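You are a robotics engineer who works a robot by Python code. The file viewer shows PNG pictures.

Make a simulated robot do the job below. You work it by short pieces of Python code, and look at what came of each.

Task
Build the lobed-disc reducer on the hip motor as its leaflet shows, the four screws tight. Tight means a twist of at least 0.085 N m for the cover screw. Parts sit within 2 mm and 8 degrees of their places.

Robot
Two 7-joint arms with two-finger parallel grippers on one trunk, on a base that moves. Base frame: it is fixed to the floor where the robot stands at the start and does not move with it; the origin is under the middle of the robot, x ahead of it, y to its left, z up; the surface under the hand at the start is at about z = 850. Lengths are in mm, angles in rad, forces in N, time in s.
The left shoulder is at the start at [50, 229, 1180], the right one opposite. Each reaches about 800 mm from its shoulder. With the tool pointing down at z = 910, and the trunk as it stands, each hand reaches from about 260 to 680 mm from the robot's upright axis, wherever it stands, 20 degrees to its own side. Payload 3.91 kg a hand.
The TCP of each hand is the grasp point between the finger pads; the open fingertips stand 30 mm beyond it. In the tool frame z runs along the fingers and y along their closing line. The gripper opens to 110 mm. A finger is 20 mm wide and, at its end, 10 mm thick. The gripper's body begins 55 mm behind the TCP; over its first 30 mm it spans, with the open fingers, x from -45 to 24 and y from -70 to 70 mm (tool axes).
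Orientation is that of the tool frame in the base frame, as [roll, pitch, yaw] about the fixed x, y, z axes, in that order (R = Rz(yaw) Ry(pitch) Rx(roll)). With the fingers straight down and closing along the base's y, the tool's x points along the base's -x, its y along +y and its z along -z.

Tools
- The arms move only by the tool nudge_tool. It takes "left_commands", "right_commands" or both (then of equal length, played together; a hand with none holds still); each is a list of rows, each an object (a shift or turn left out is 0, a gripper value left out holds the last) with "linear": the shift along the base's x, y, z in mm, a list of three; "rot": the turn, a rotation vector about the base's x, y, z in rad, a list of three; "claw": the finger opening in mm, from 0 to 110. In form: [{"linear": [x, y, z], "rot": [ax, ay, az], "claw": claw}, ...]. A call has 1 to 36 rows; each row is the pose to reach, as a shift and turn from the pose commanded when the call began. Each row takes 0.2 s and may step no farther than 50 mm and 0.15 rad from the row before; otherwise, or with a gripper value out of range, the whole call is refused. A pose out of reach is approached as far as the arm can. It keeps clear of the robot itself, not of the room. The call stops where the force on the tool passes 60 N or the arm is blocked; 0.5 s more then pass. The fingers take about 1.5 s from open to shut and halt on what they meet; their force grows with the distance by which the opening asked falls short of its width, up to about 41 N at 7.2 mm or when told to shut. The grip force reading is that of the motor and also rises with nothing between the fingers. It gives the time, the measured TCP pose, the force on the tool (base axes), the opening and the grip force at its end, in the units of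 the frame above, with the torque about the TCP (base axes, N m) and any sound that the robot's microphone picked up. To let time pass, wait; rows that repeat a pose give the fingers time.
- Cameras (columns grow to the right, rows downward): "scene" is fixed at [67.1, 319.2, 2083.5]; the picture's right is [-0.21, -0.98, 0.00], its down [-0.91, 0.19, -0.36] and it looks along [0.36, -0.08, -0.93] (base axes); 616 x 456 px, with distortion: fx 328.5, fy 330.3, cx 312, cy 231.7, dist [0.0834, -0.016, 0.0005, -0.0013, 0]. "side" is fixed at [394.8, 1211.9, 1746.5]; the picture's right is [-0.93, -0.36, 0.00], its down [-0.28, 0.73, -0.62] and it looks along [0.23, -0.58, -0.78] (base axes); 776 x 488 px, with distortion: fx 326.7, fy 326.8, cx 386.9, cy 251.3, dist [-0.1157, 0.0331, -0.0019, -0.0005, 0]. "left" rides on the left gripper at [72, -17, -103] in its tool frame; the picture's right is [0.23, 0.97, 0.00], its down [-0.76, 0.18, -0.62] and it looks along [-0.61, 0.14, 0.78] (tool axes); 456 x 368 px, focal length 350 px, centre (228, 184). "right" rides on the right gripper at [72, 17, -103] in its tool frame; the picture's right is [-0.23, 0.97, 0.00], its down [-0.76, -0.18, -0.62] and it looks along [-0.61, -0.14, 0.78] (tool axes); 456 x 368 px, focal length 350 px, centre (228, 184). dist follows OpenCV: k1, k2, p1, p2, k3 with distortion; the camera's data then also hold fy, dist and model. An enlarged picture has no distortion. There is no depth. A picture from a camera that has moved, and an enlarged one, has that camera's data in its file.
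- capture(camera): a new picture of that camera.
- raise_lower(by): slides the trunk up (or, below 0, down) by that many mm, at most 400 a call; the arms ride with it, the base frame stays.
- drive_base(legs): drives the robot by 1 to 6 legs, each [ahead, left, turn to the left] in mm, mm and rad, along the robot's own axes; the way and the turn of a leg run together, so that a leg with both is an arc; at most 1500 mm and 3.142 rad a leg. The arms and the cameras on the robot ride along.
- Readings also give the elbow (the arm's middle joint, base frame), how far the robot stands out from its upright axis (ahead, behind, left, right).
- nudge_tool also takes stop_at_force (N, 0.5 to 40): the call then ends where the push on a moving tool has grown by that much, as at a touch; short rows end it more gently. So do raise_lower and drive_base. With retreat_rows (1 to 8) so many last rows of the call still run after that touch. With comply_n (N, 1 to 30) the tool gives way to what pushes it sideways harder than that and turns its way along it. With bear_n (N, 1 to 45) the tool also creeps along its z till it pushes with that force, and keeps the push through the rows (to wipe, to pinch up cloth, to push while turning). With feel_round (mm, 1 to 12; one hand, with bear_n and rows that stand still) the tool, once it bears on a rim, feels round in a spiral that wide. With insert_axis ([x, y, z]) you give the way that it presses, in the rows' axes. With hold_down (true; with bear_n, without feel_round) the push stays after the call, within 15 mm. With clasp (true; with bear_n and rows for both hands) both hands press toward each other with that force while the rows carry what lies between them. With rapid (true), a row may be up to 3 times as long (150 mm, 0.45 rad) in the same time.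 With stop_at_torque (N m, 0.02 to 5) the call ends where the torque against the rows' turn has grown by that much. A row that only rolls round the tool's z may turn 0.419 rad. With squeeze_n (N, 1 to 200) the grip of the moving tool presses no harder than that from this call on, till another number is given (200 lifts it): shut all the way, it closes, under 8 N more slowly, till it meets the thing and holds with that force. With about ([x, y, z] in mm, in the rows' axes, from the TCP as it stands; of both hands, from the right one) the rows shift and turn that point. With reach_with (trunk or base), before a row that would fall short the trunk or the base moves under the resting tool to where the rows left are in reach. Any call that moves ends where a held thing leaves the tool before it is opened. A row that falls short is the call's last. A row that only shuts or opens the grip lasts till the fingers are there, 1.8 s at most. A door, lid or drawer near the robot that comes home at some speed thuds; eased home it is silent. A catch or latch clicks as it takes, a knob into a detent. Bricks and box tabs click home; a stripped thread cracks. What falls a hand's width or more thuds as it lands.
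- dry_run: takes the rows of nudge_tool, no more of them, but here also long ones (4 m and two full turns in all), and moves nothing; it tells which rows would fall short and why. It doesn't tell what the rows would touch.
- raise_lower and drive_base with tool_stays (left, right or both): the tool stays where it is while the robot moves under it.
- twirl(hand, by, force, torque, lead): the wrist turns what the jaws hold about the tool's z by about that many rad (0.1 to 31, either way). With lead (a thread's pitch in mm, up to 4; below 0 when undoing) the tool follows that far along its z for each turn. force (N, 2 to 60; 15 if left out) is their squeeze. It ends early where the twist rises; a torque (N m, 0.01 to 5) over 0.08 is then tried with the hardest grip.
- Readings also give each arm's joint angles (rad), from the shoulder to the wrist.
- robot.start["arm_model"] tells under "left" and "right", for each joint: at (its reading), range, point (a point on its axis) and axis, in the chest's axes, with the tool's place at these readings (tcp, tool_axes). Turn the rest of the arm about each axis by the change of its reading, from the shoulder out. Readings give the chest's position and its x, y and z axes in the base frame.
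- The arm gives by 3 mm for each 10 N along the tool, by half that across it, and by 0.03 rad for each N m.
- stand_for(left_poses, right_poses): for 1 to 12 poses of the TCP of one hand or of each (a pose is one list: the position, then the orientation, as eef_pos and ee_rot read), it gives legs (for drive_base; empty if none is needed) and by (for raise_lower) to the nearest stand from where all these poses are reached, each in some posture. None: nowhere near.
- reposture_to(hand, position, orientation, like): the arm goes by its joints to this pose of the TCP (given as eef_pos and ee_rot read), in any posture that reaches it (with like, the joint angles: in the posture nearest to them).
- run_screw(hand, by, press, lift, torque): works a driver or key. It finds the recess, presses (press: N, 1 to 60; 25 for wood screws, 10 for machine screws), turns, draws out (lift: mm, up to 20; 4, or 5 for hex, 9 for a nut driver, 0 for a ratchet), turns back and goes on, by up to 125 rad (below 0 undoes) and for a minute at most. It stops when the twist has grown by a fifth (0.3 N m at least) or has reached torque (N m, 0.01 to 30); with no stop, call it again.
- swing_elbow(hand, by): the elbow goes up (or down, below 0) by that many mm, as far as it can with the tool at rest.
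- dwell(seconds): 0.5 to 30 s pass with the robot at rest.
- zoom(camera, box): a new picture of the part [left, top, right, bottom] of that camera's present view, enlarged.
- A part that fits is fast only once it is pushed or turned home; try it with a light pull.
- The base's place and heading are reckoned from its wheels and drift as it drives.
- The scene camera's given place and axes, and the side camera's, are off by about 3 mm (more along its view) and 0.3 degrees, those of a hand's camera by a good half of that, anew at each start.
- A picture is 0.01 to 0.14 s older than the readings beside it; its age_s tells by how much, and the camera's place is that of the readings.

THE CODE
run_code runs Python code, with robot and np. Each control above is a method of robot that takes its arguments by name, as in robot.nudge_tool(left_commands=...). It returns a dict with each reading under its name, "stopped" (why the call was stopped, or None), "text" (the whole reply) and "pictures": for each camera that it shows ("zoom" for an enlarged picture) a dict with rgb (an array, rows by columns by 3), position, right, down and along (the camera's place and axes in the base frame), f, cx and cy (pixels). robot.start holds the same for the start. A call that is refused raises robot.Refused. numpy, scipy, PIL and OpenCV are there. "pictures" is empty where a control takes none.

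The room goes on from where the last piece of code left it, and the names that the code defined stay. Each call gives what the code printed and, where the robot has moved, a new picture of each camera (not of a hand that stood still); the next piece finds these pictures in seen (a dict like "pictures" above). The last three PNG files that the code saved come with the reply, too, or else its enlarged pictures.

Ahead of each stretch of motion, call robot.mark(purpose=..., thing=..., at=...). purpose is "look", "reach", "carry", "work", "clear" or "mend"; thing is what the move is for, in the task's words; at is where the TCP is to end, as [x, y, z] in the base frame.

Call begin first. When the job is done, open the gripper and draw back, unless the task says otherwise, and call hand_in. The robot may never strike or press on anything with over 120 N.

Request:
begin()

```text
The code runs in /workdir/runs/start0.
time_s: 0.0
left_eef_pos: [400.0, 120.7, 1191.2]
left_ee_rot: [3.141, 0.002, -3.139]
left_ft_force: [-0.6, -0.3, -0.5]
left_ft_torque: [-0.02, -0.02, 0.02]
left_gripper_width: 110.1
left_grasp_force: 0.0
left_joint angles: [2.192, 0.595, -1.696, 1.768, -1.025, 1.693, -1.965]
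left_elbow: [268.8, 384.1, 1334.8]
right_eef_pos: [424.3, -224.2, 1141.2]
right_ee_rot: [3.141, 0.001, 3.139]
right_ft_force: [0.0, -0.2, 0.8]
right_ft_torque: [0.01, -0.02, -0.02]
right_gripper_width: 109.8
right_grasp_force: 0.1
right_joint angles: [1.646, 0.845, -1.173, 1.829, -1.393, 1.995, -2.108]
right_elbow: [266.3, -449.4, 1204.9]
trunk travel left (down, up): [-400.0, 103.0]
robot x, y, heading: [-0.1, 0.3, 0.0]
stands out: [471.0, 295.0, 448.0, 519.0]
chest position: [-0.9, -1.1, 1179.8]
chest axes: [[1.0, 0.0, 0.0], [0.0, 1.0, 0.0], [0.0, 0.0, 1.0]]
at 0 s; pictures: scene, right, left, side
```

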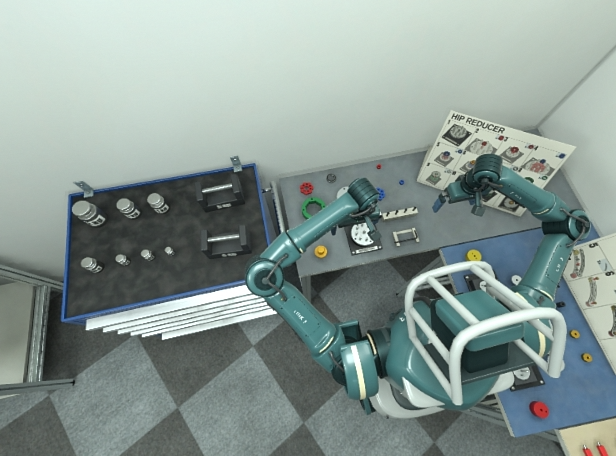

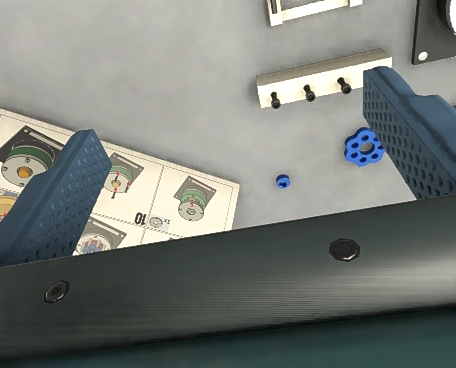

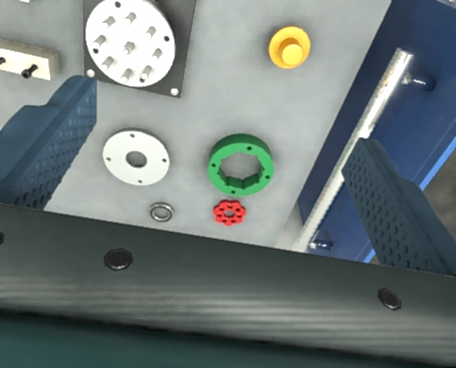

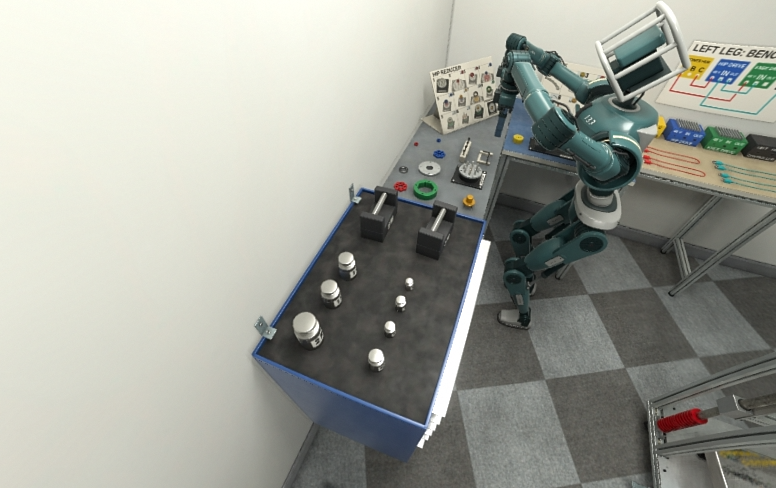

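```python
import os
print(os.getcwd())
print(robot.start.keys())
from PIL import Image
def save(p,name,scale=1):
    im=Image.fromarray(p['rgb'].astype(np.uint8))
    if scale!=1: im=im.resize((int(im.width*scale),int(im.height*scale)),Image.LANCZOS)
    im.save(name)
z1=robot.zoom(camera='scene',box=[410,100,580,225])
print(z1['text'])
z2=robot.zoom(camera='side',box=[420,50,510,140])
z3=robot.zoom(camera='scene',box=[285,150,435,270])
for k,v in z1['pictures']['zoom'].items(): print(k, v if k!='rgb' else v.shape)
```

```text
/workdir/runs/start0
dict_keys(['stopped', 'text', 'time_s', 'left_eef_pos', 'left_ee_rot', 'left_ft_force', 'left_ft_torque', 'left_gripper_width', 'left_grasp_force', 'left_joint angles', 'left_elbow', 'right_eef_pos', 'right_ee_rot', 'right_ft_force', 'right_ft_torque', 'right_gripper_width', 'right_grasp_force', 'right_joint angles', 'right_elbow', 'trunk travel left (down, up)', 'robot x, y, heading', 'stands out', 'chest position', 'chest axes', 'pictures', 'arm_model'])
3.73 times; it has an f, cx and cy of its own
position [  67.1  319.2 2083.5]
right [-0.2084 -0.978   0.    ]
down [-0.9112  0.1942 -0.3632]
along [ 0.3553 -0.0757 -0.9317]
f 1224.2
cx -350.9
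cy 479.5
age_s 0.086
rgb (456, 616, 3)
at 0 s; pictures: 002_zoom.png, 003_zoom.png, 004_zoom.png
```

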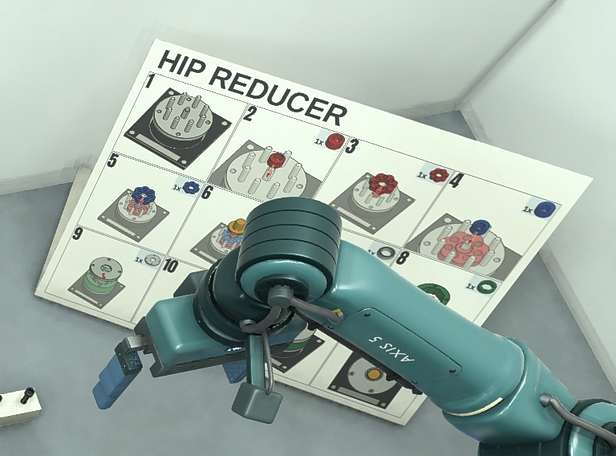

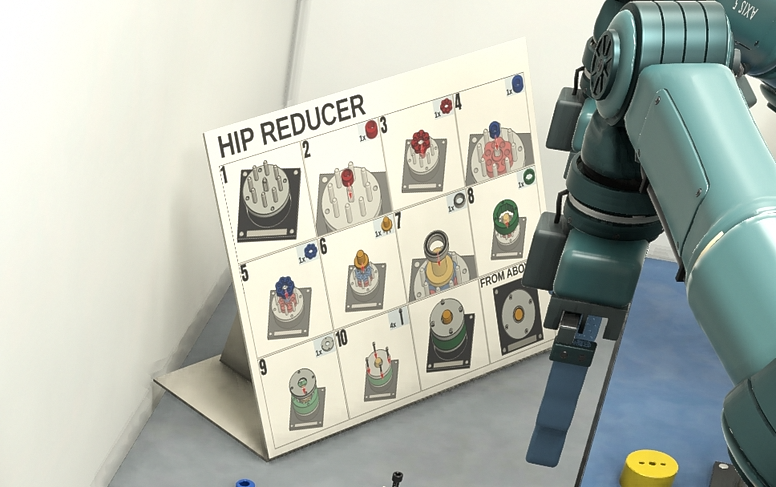

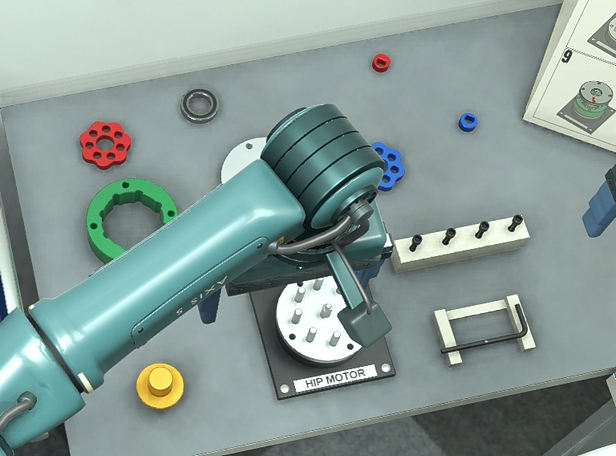

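```python
def zs(cam,box,name,scale=1.5):
    z=robot.zoom(camera=cam,box=box); p=z['pictures']['zoom']; save(p,name,scale); return p
a=zs('scene',[440,118,500,162],'a.png',1.8)
b=zs('scene',[495,132,565,182],'b.png',1.8)
c=zs('scene',[420,138,490,190],'c.png',1.8)
```

```text
at 0 s; pictures: a.png, b.png, c.png
```

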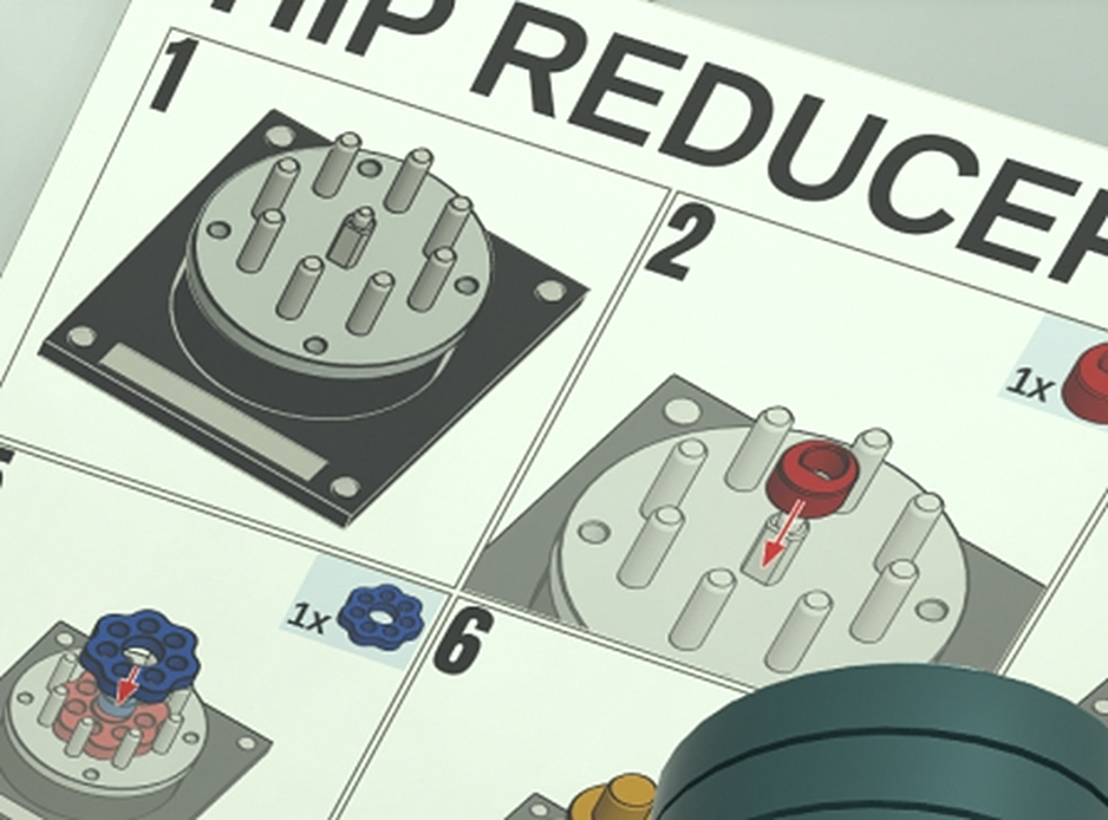

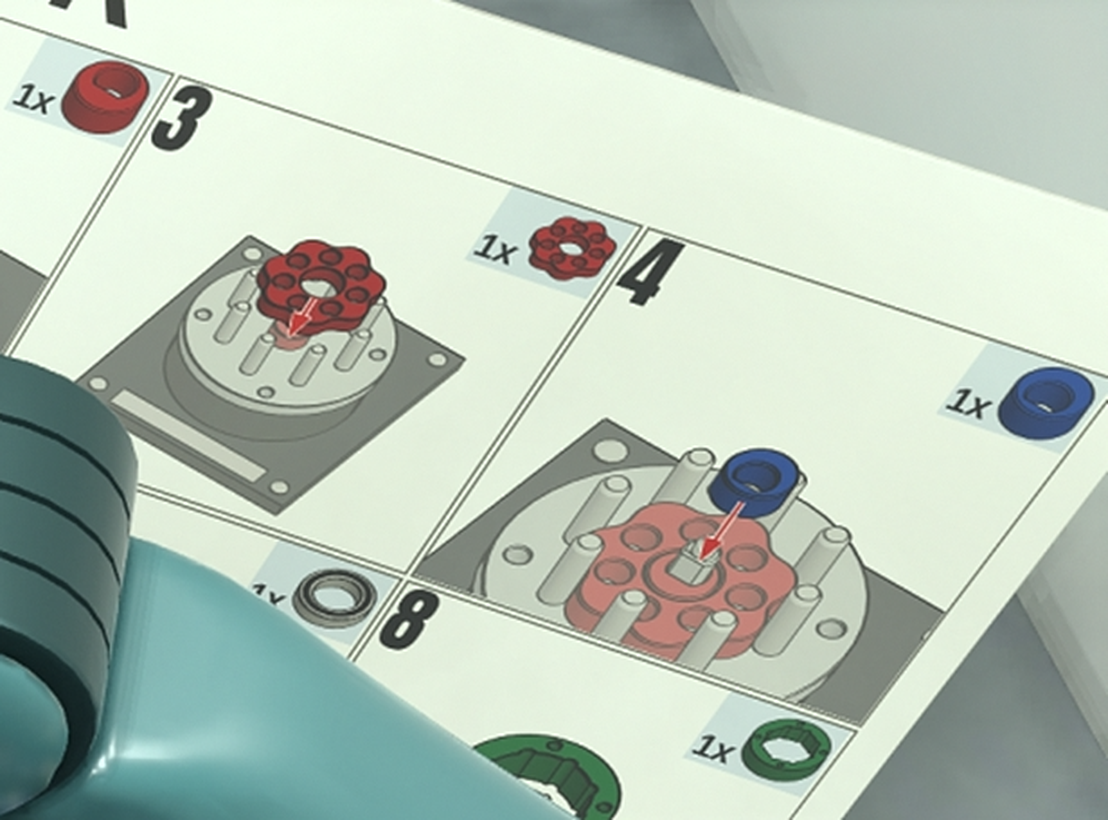

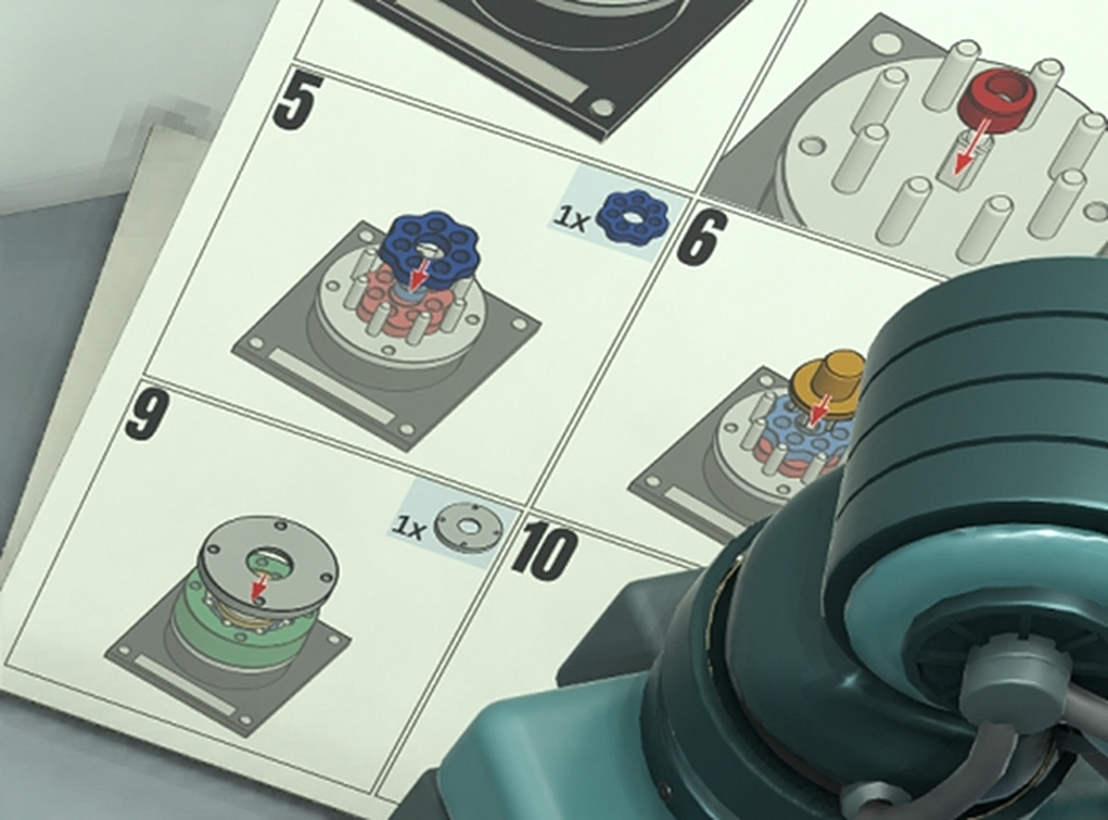

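```python
a=zs('side',[432,60,502,104],'a.png',1.7)
b=zs('side',[434,85,504,135],'b.png',1.7)
c=zs('right',[0,100,240,270],'c.png',2.5)
```

```text
at 0 s; pictures: a.png, b.png, c.png
```

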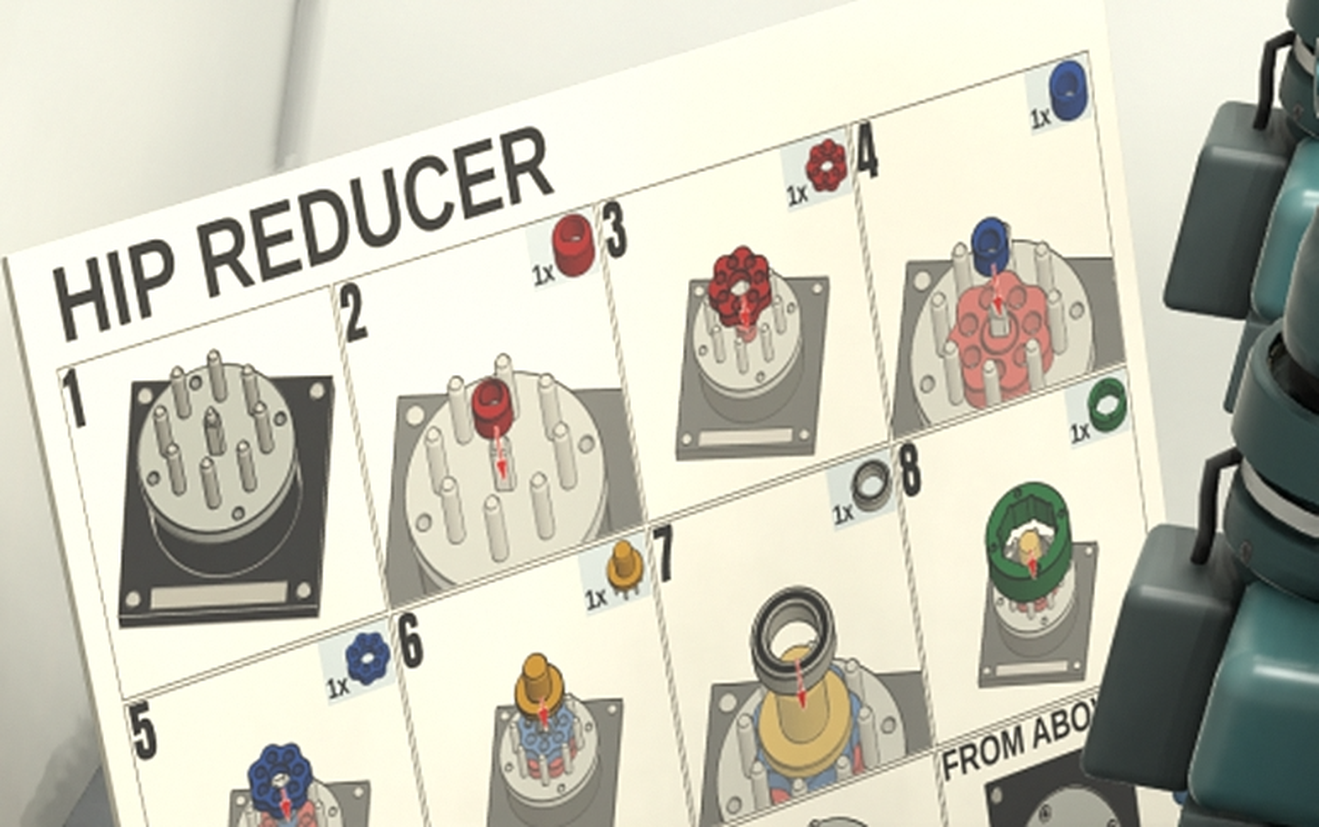

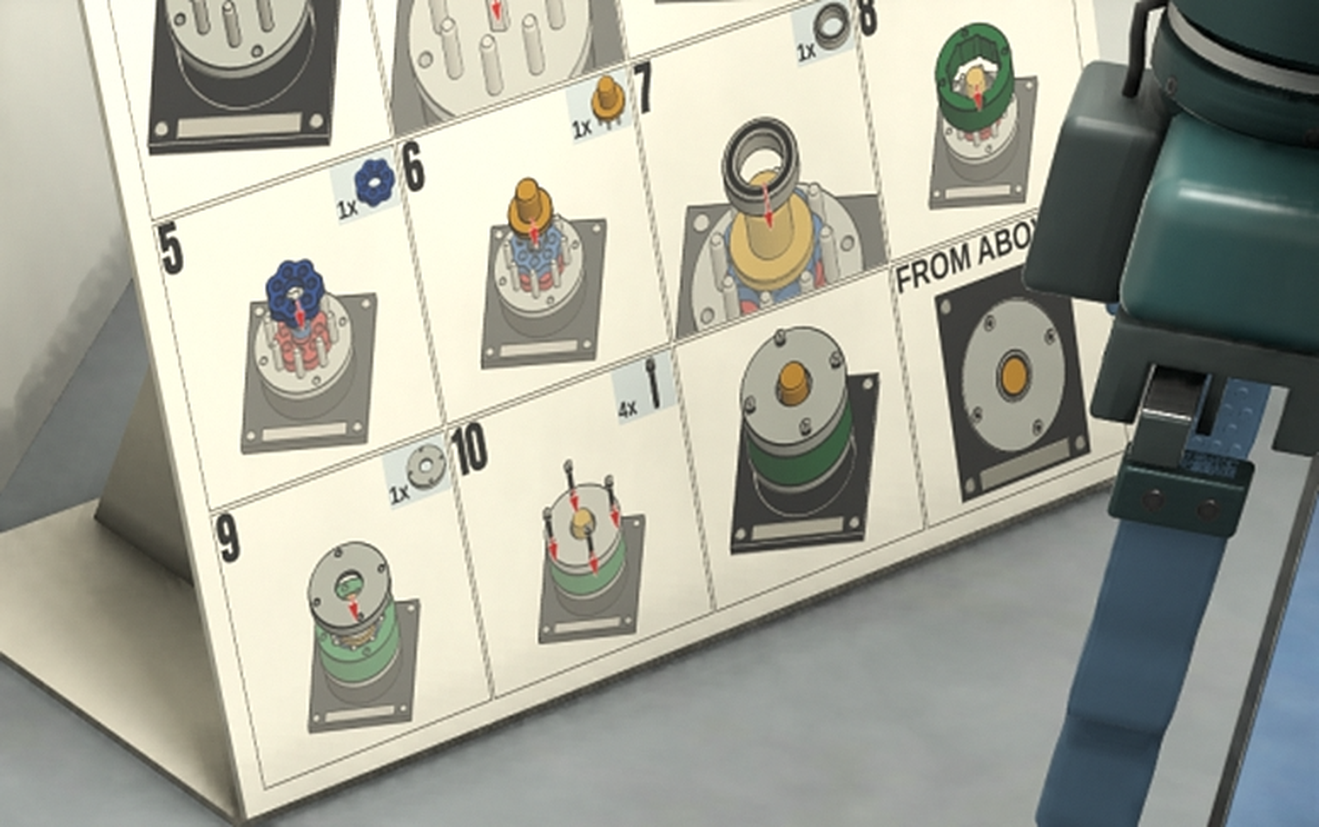

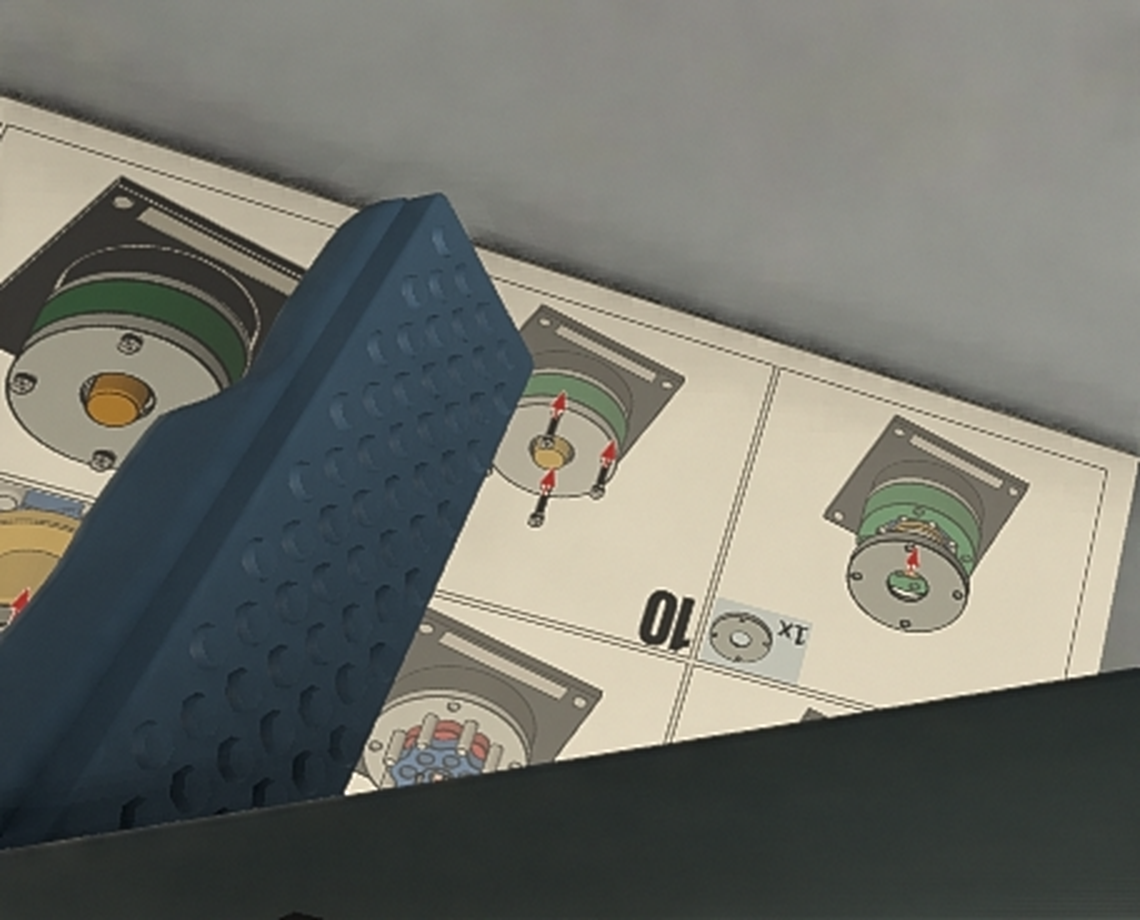

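```python
a=zs('left',[75,0,195,100],'a.png',2.5)
b=zs('left',[195,125,285,235],'b.png',2.5)
c=zs('left',[90,120,190,230],'c.png',2.5)
print({k:v for k,v in a.items() if k!='rgb'})
```

```text
{'position': array([ 326.9,  103.5, 1293.2]), 'right': array([-0.2273,  0.9738, -0.0011]), 'down': array([0.7603, 0.1782, 0.6246]), 'along': array([ 0.6085,  0.1412, -0.7809]), 'f': 1286.1, 'cx': 570.2, 'cy': 677.1, 'age_s': 0.087}
at 0 s; pictures: a.png, b.png, c.png
```

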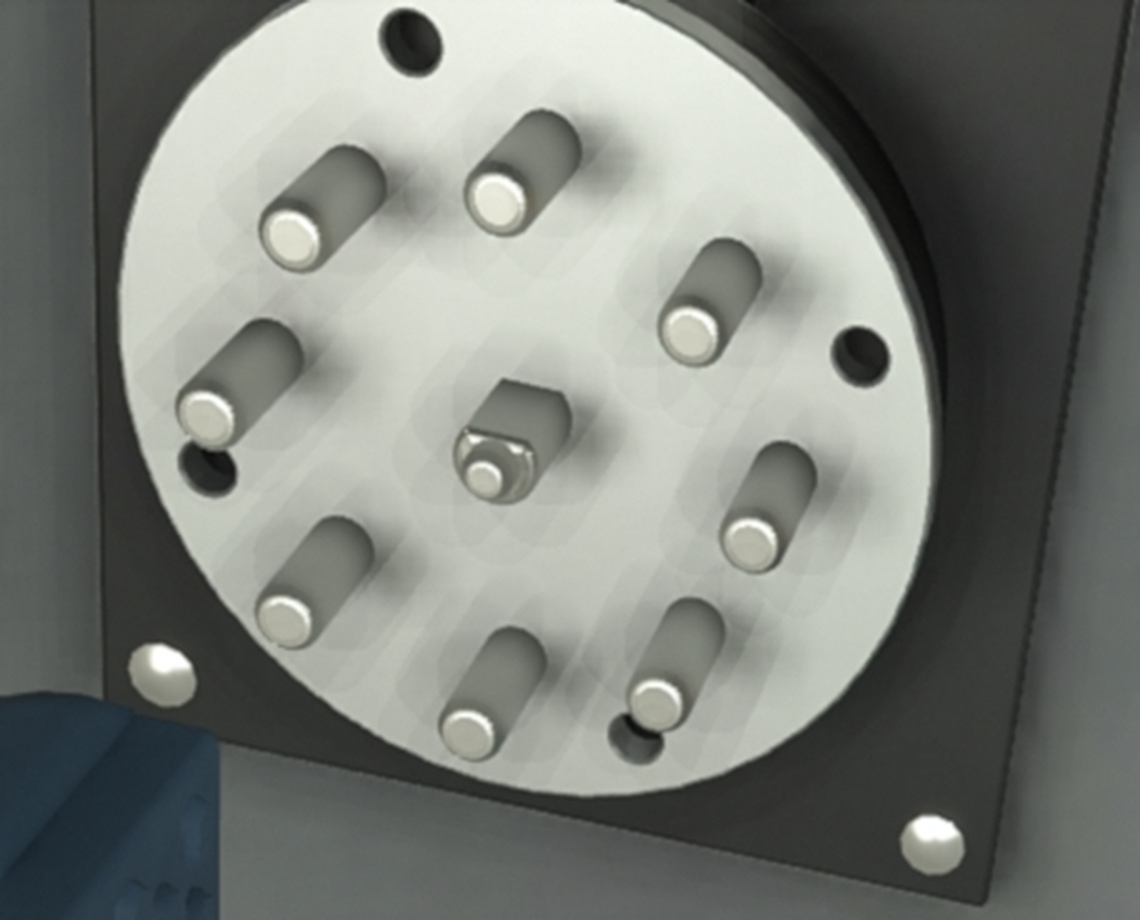

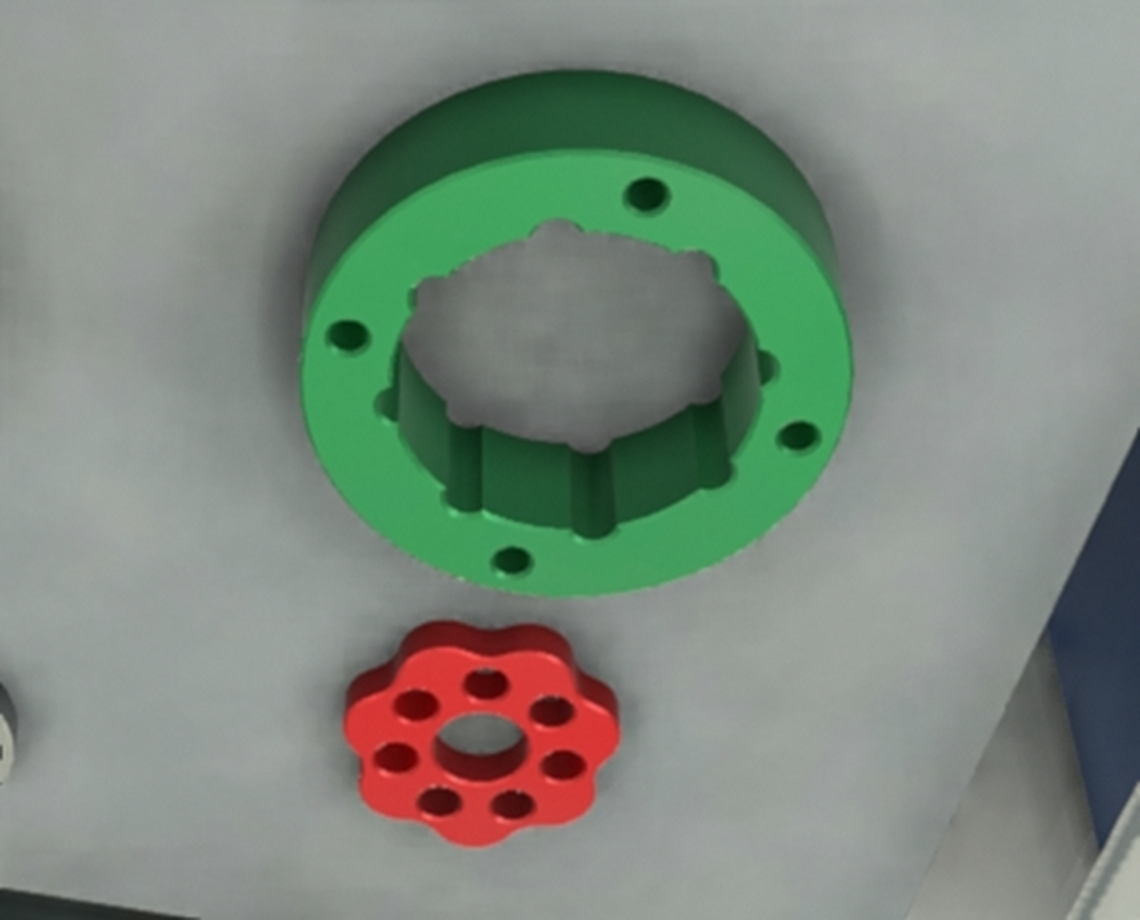

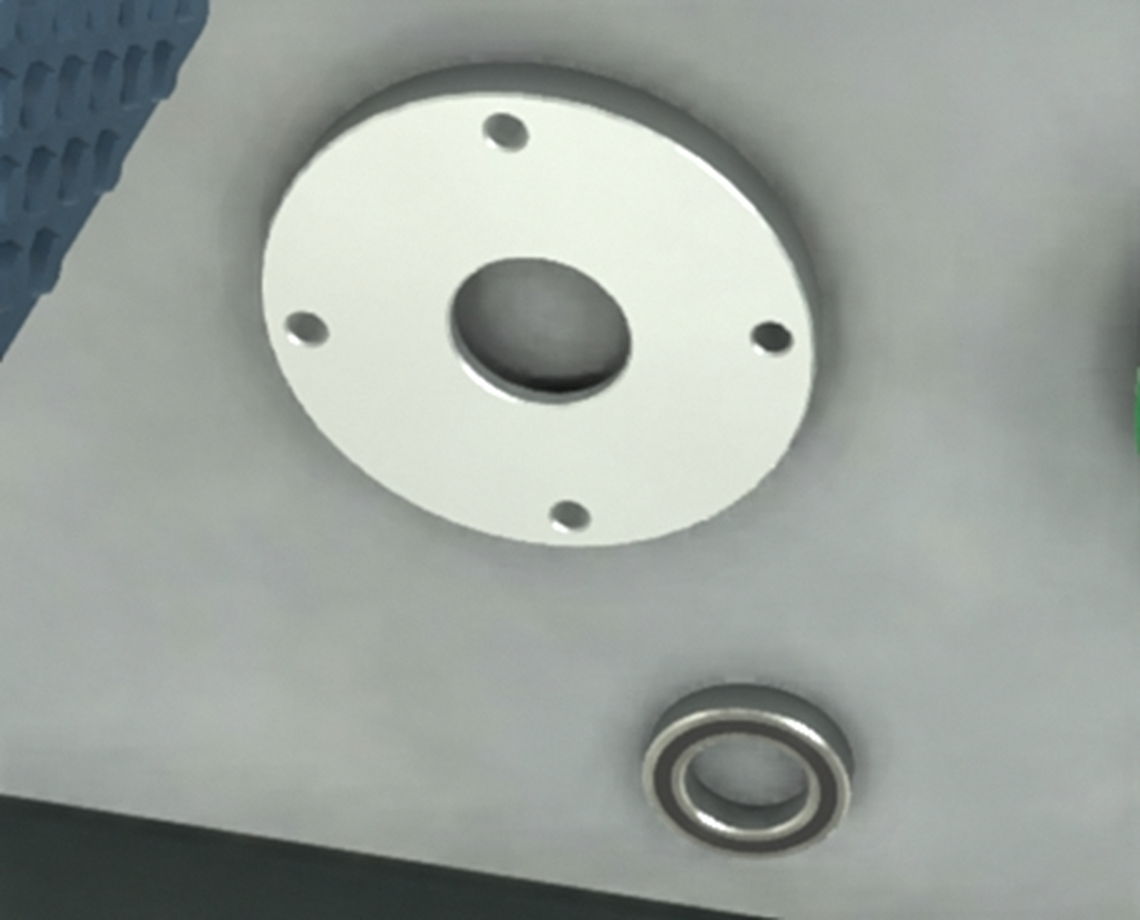

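```python
a=zs('right',[255,150,315,210],'a.png',2)
b=zs('right',[250,40,400,175],'b.png',2.5)
c=zs('scene',[368,158,414,204],'c.png',2)
```

```text
at 0 s; pictures: a.png, b.png, c.png
```

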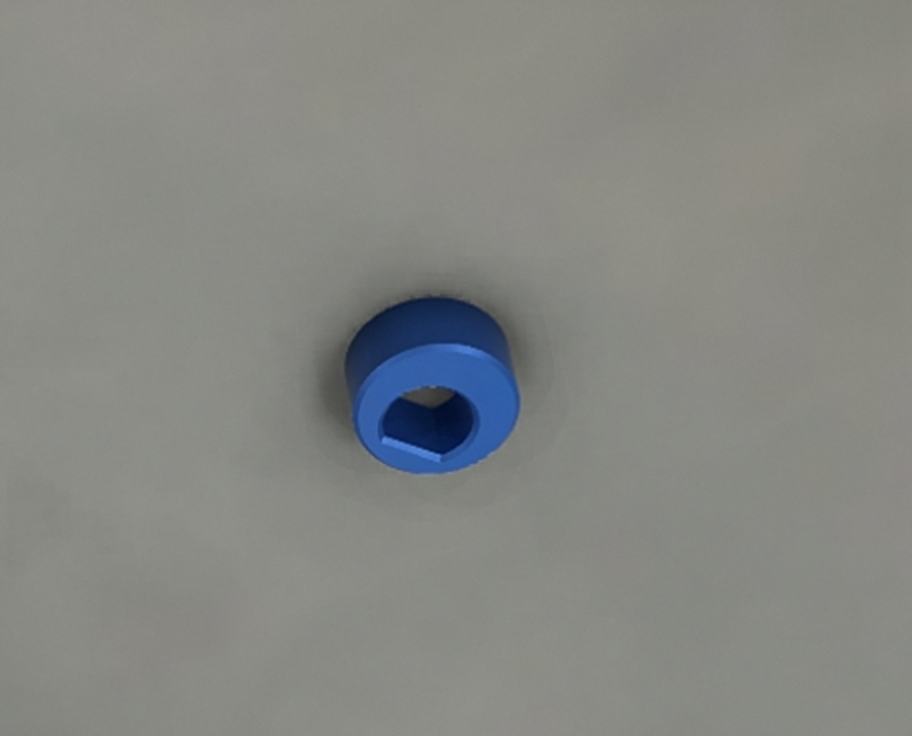

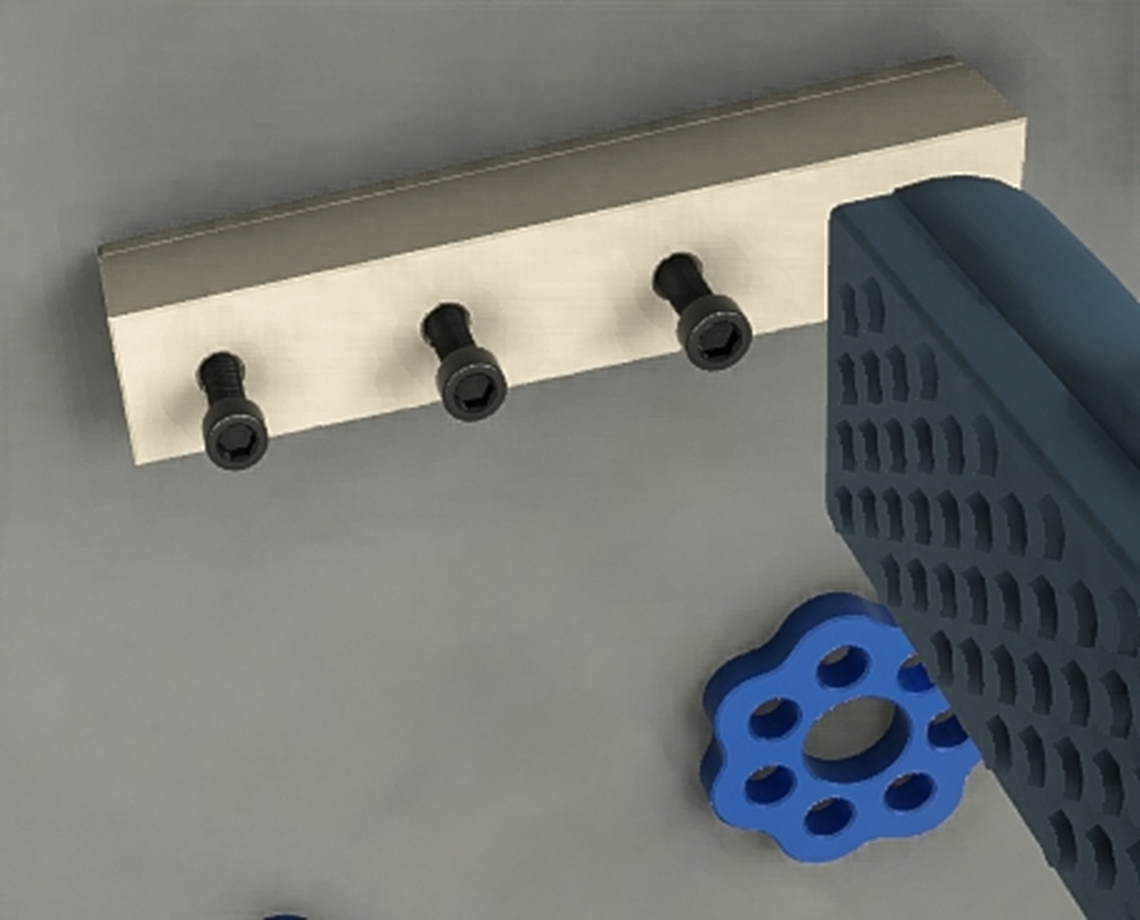

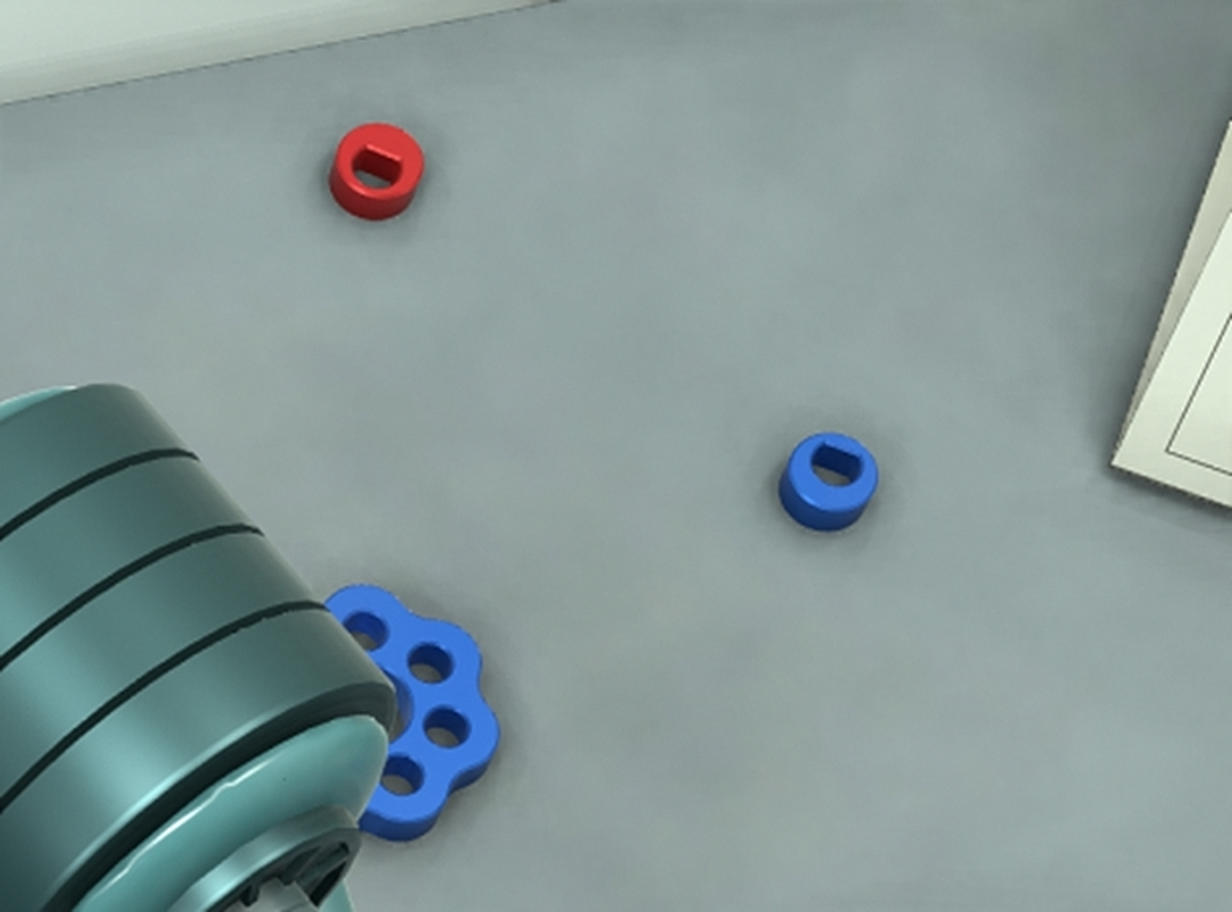

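```python
a=zs('scene',[385,218,431,256],'a.png',2)
b=zs('side',[452,140,502,190],'b.png',2)
c=zs('side',[450,180,490,220],'c.png',2)
```

```text
at 0 s; pictures: a.png, b.png, c.png
```

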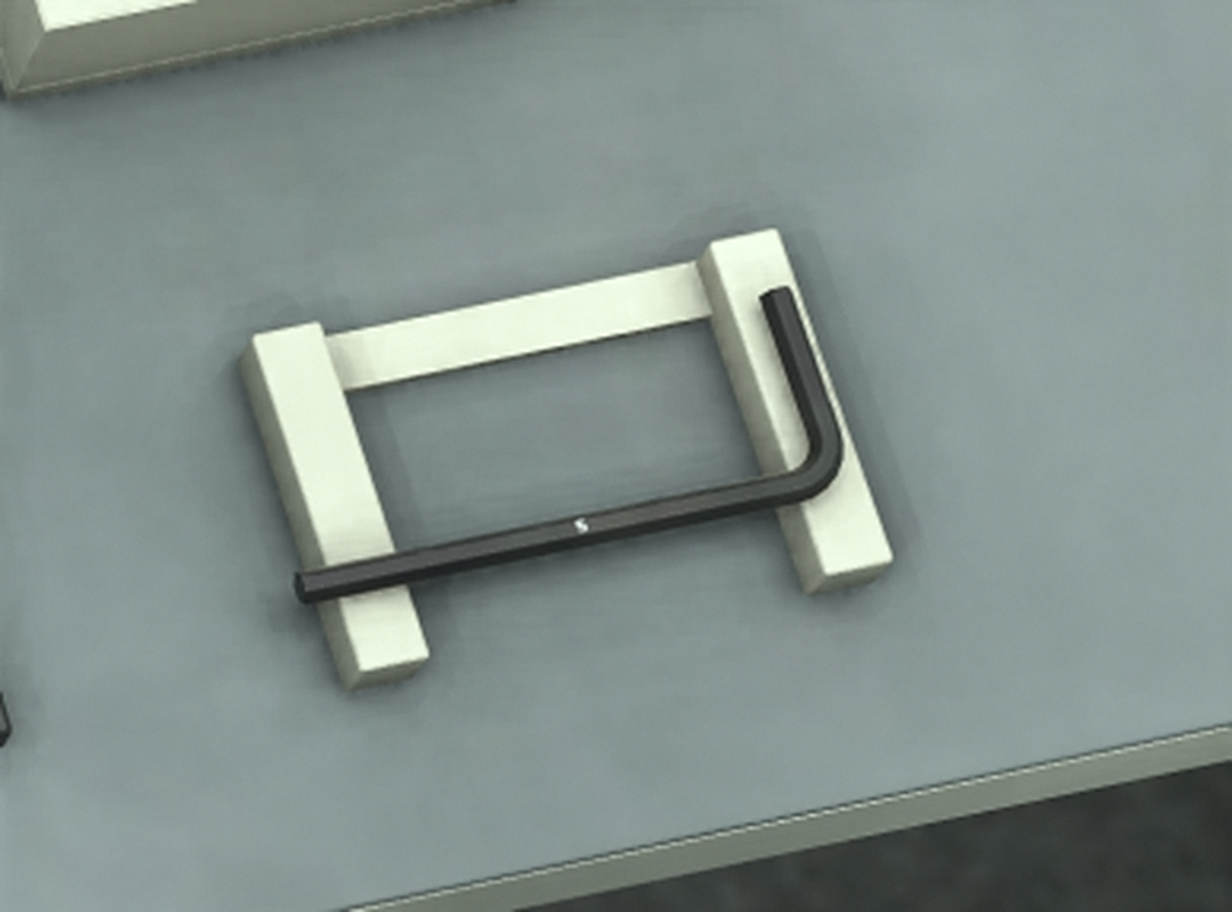

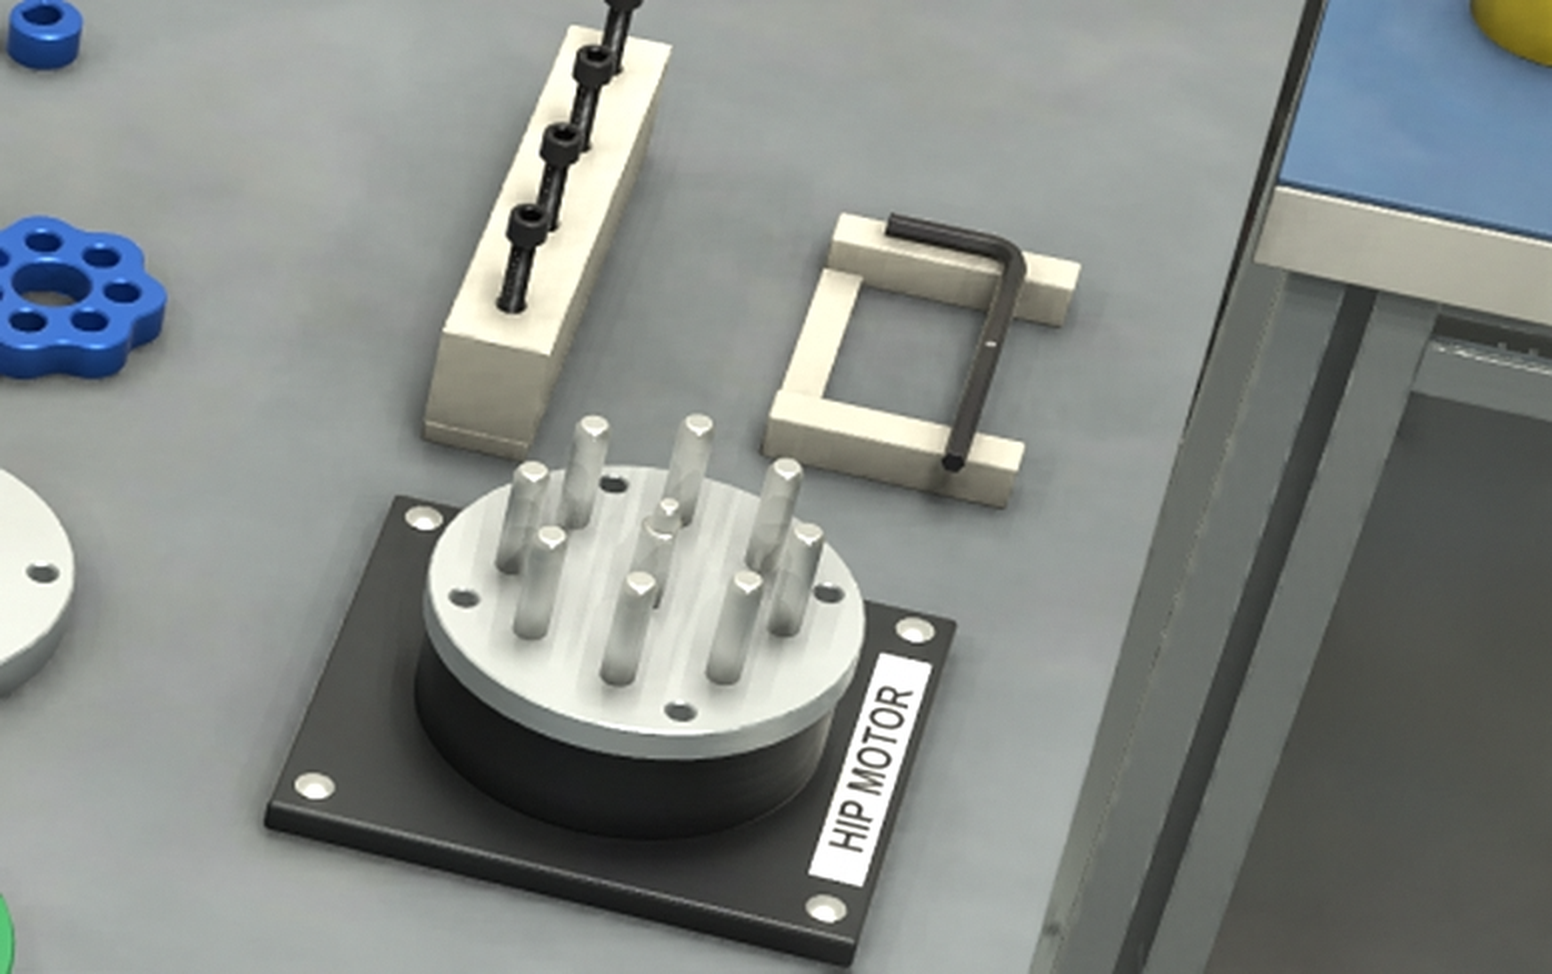

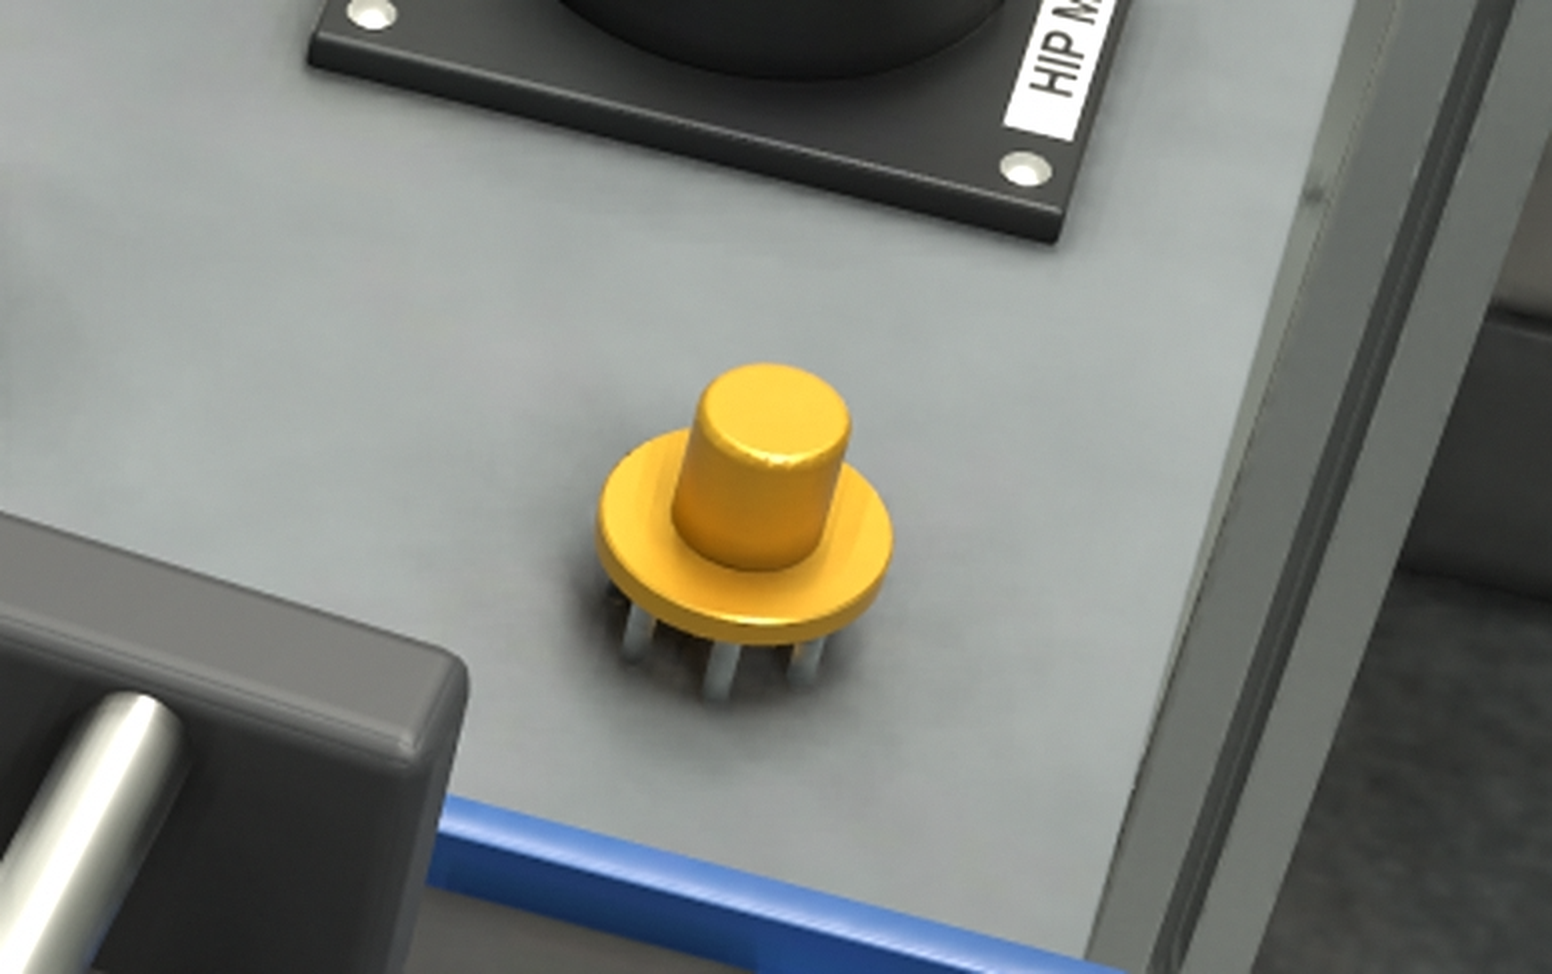

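```python
a=zs('left',[255,15,325,80],'a.png',2)
b=zs('right',[255,0,456,80],'b.png',2.5)
c=zs('scene',[340,212,390,258],'c.png',2)
```

```text
at 0 s; pictures: a.png, b.png, c.png
```

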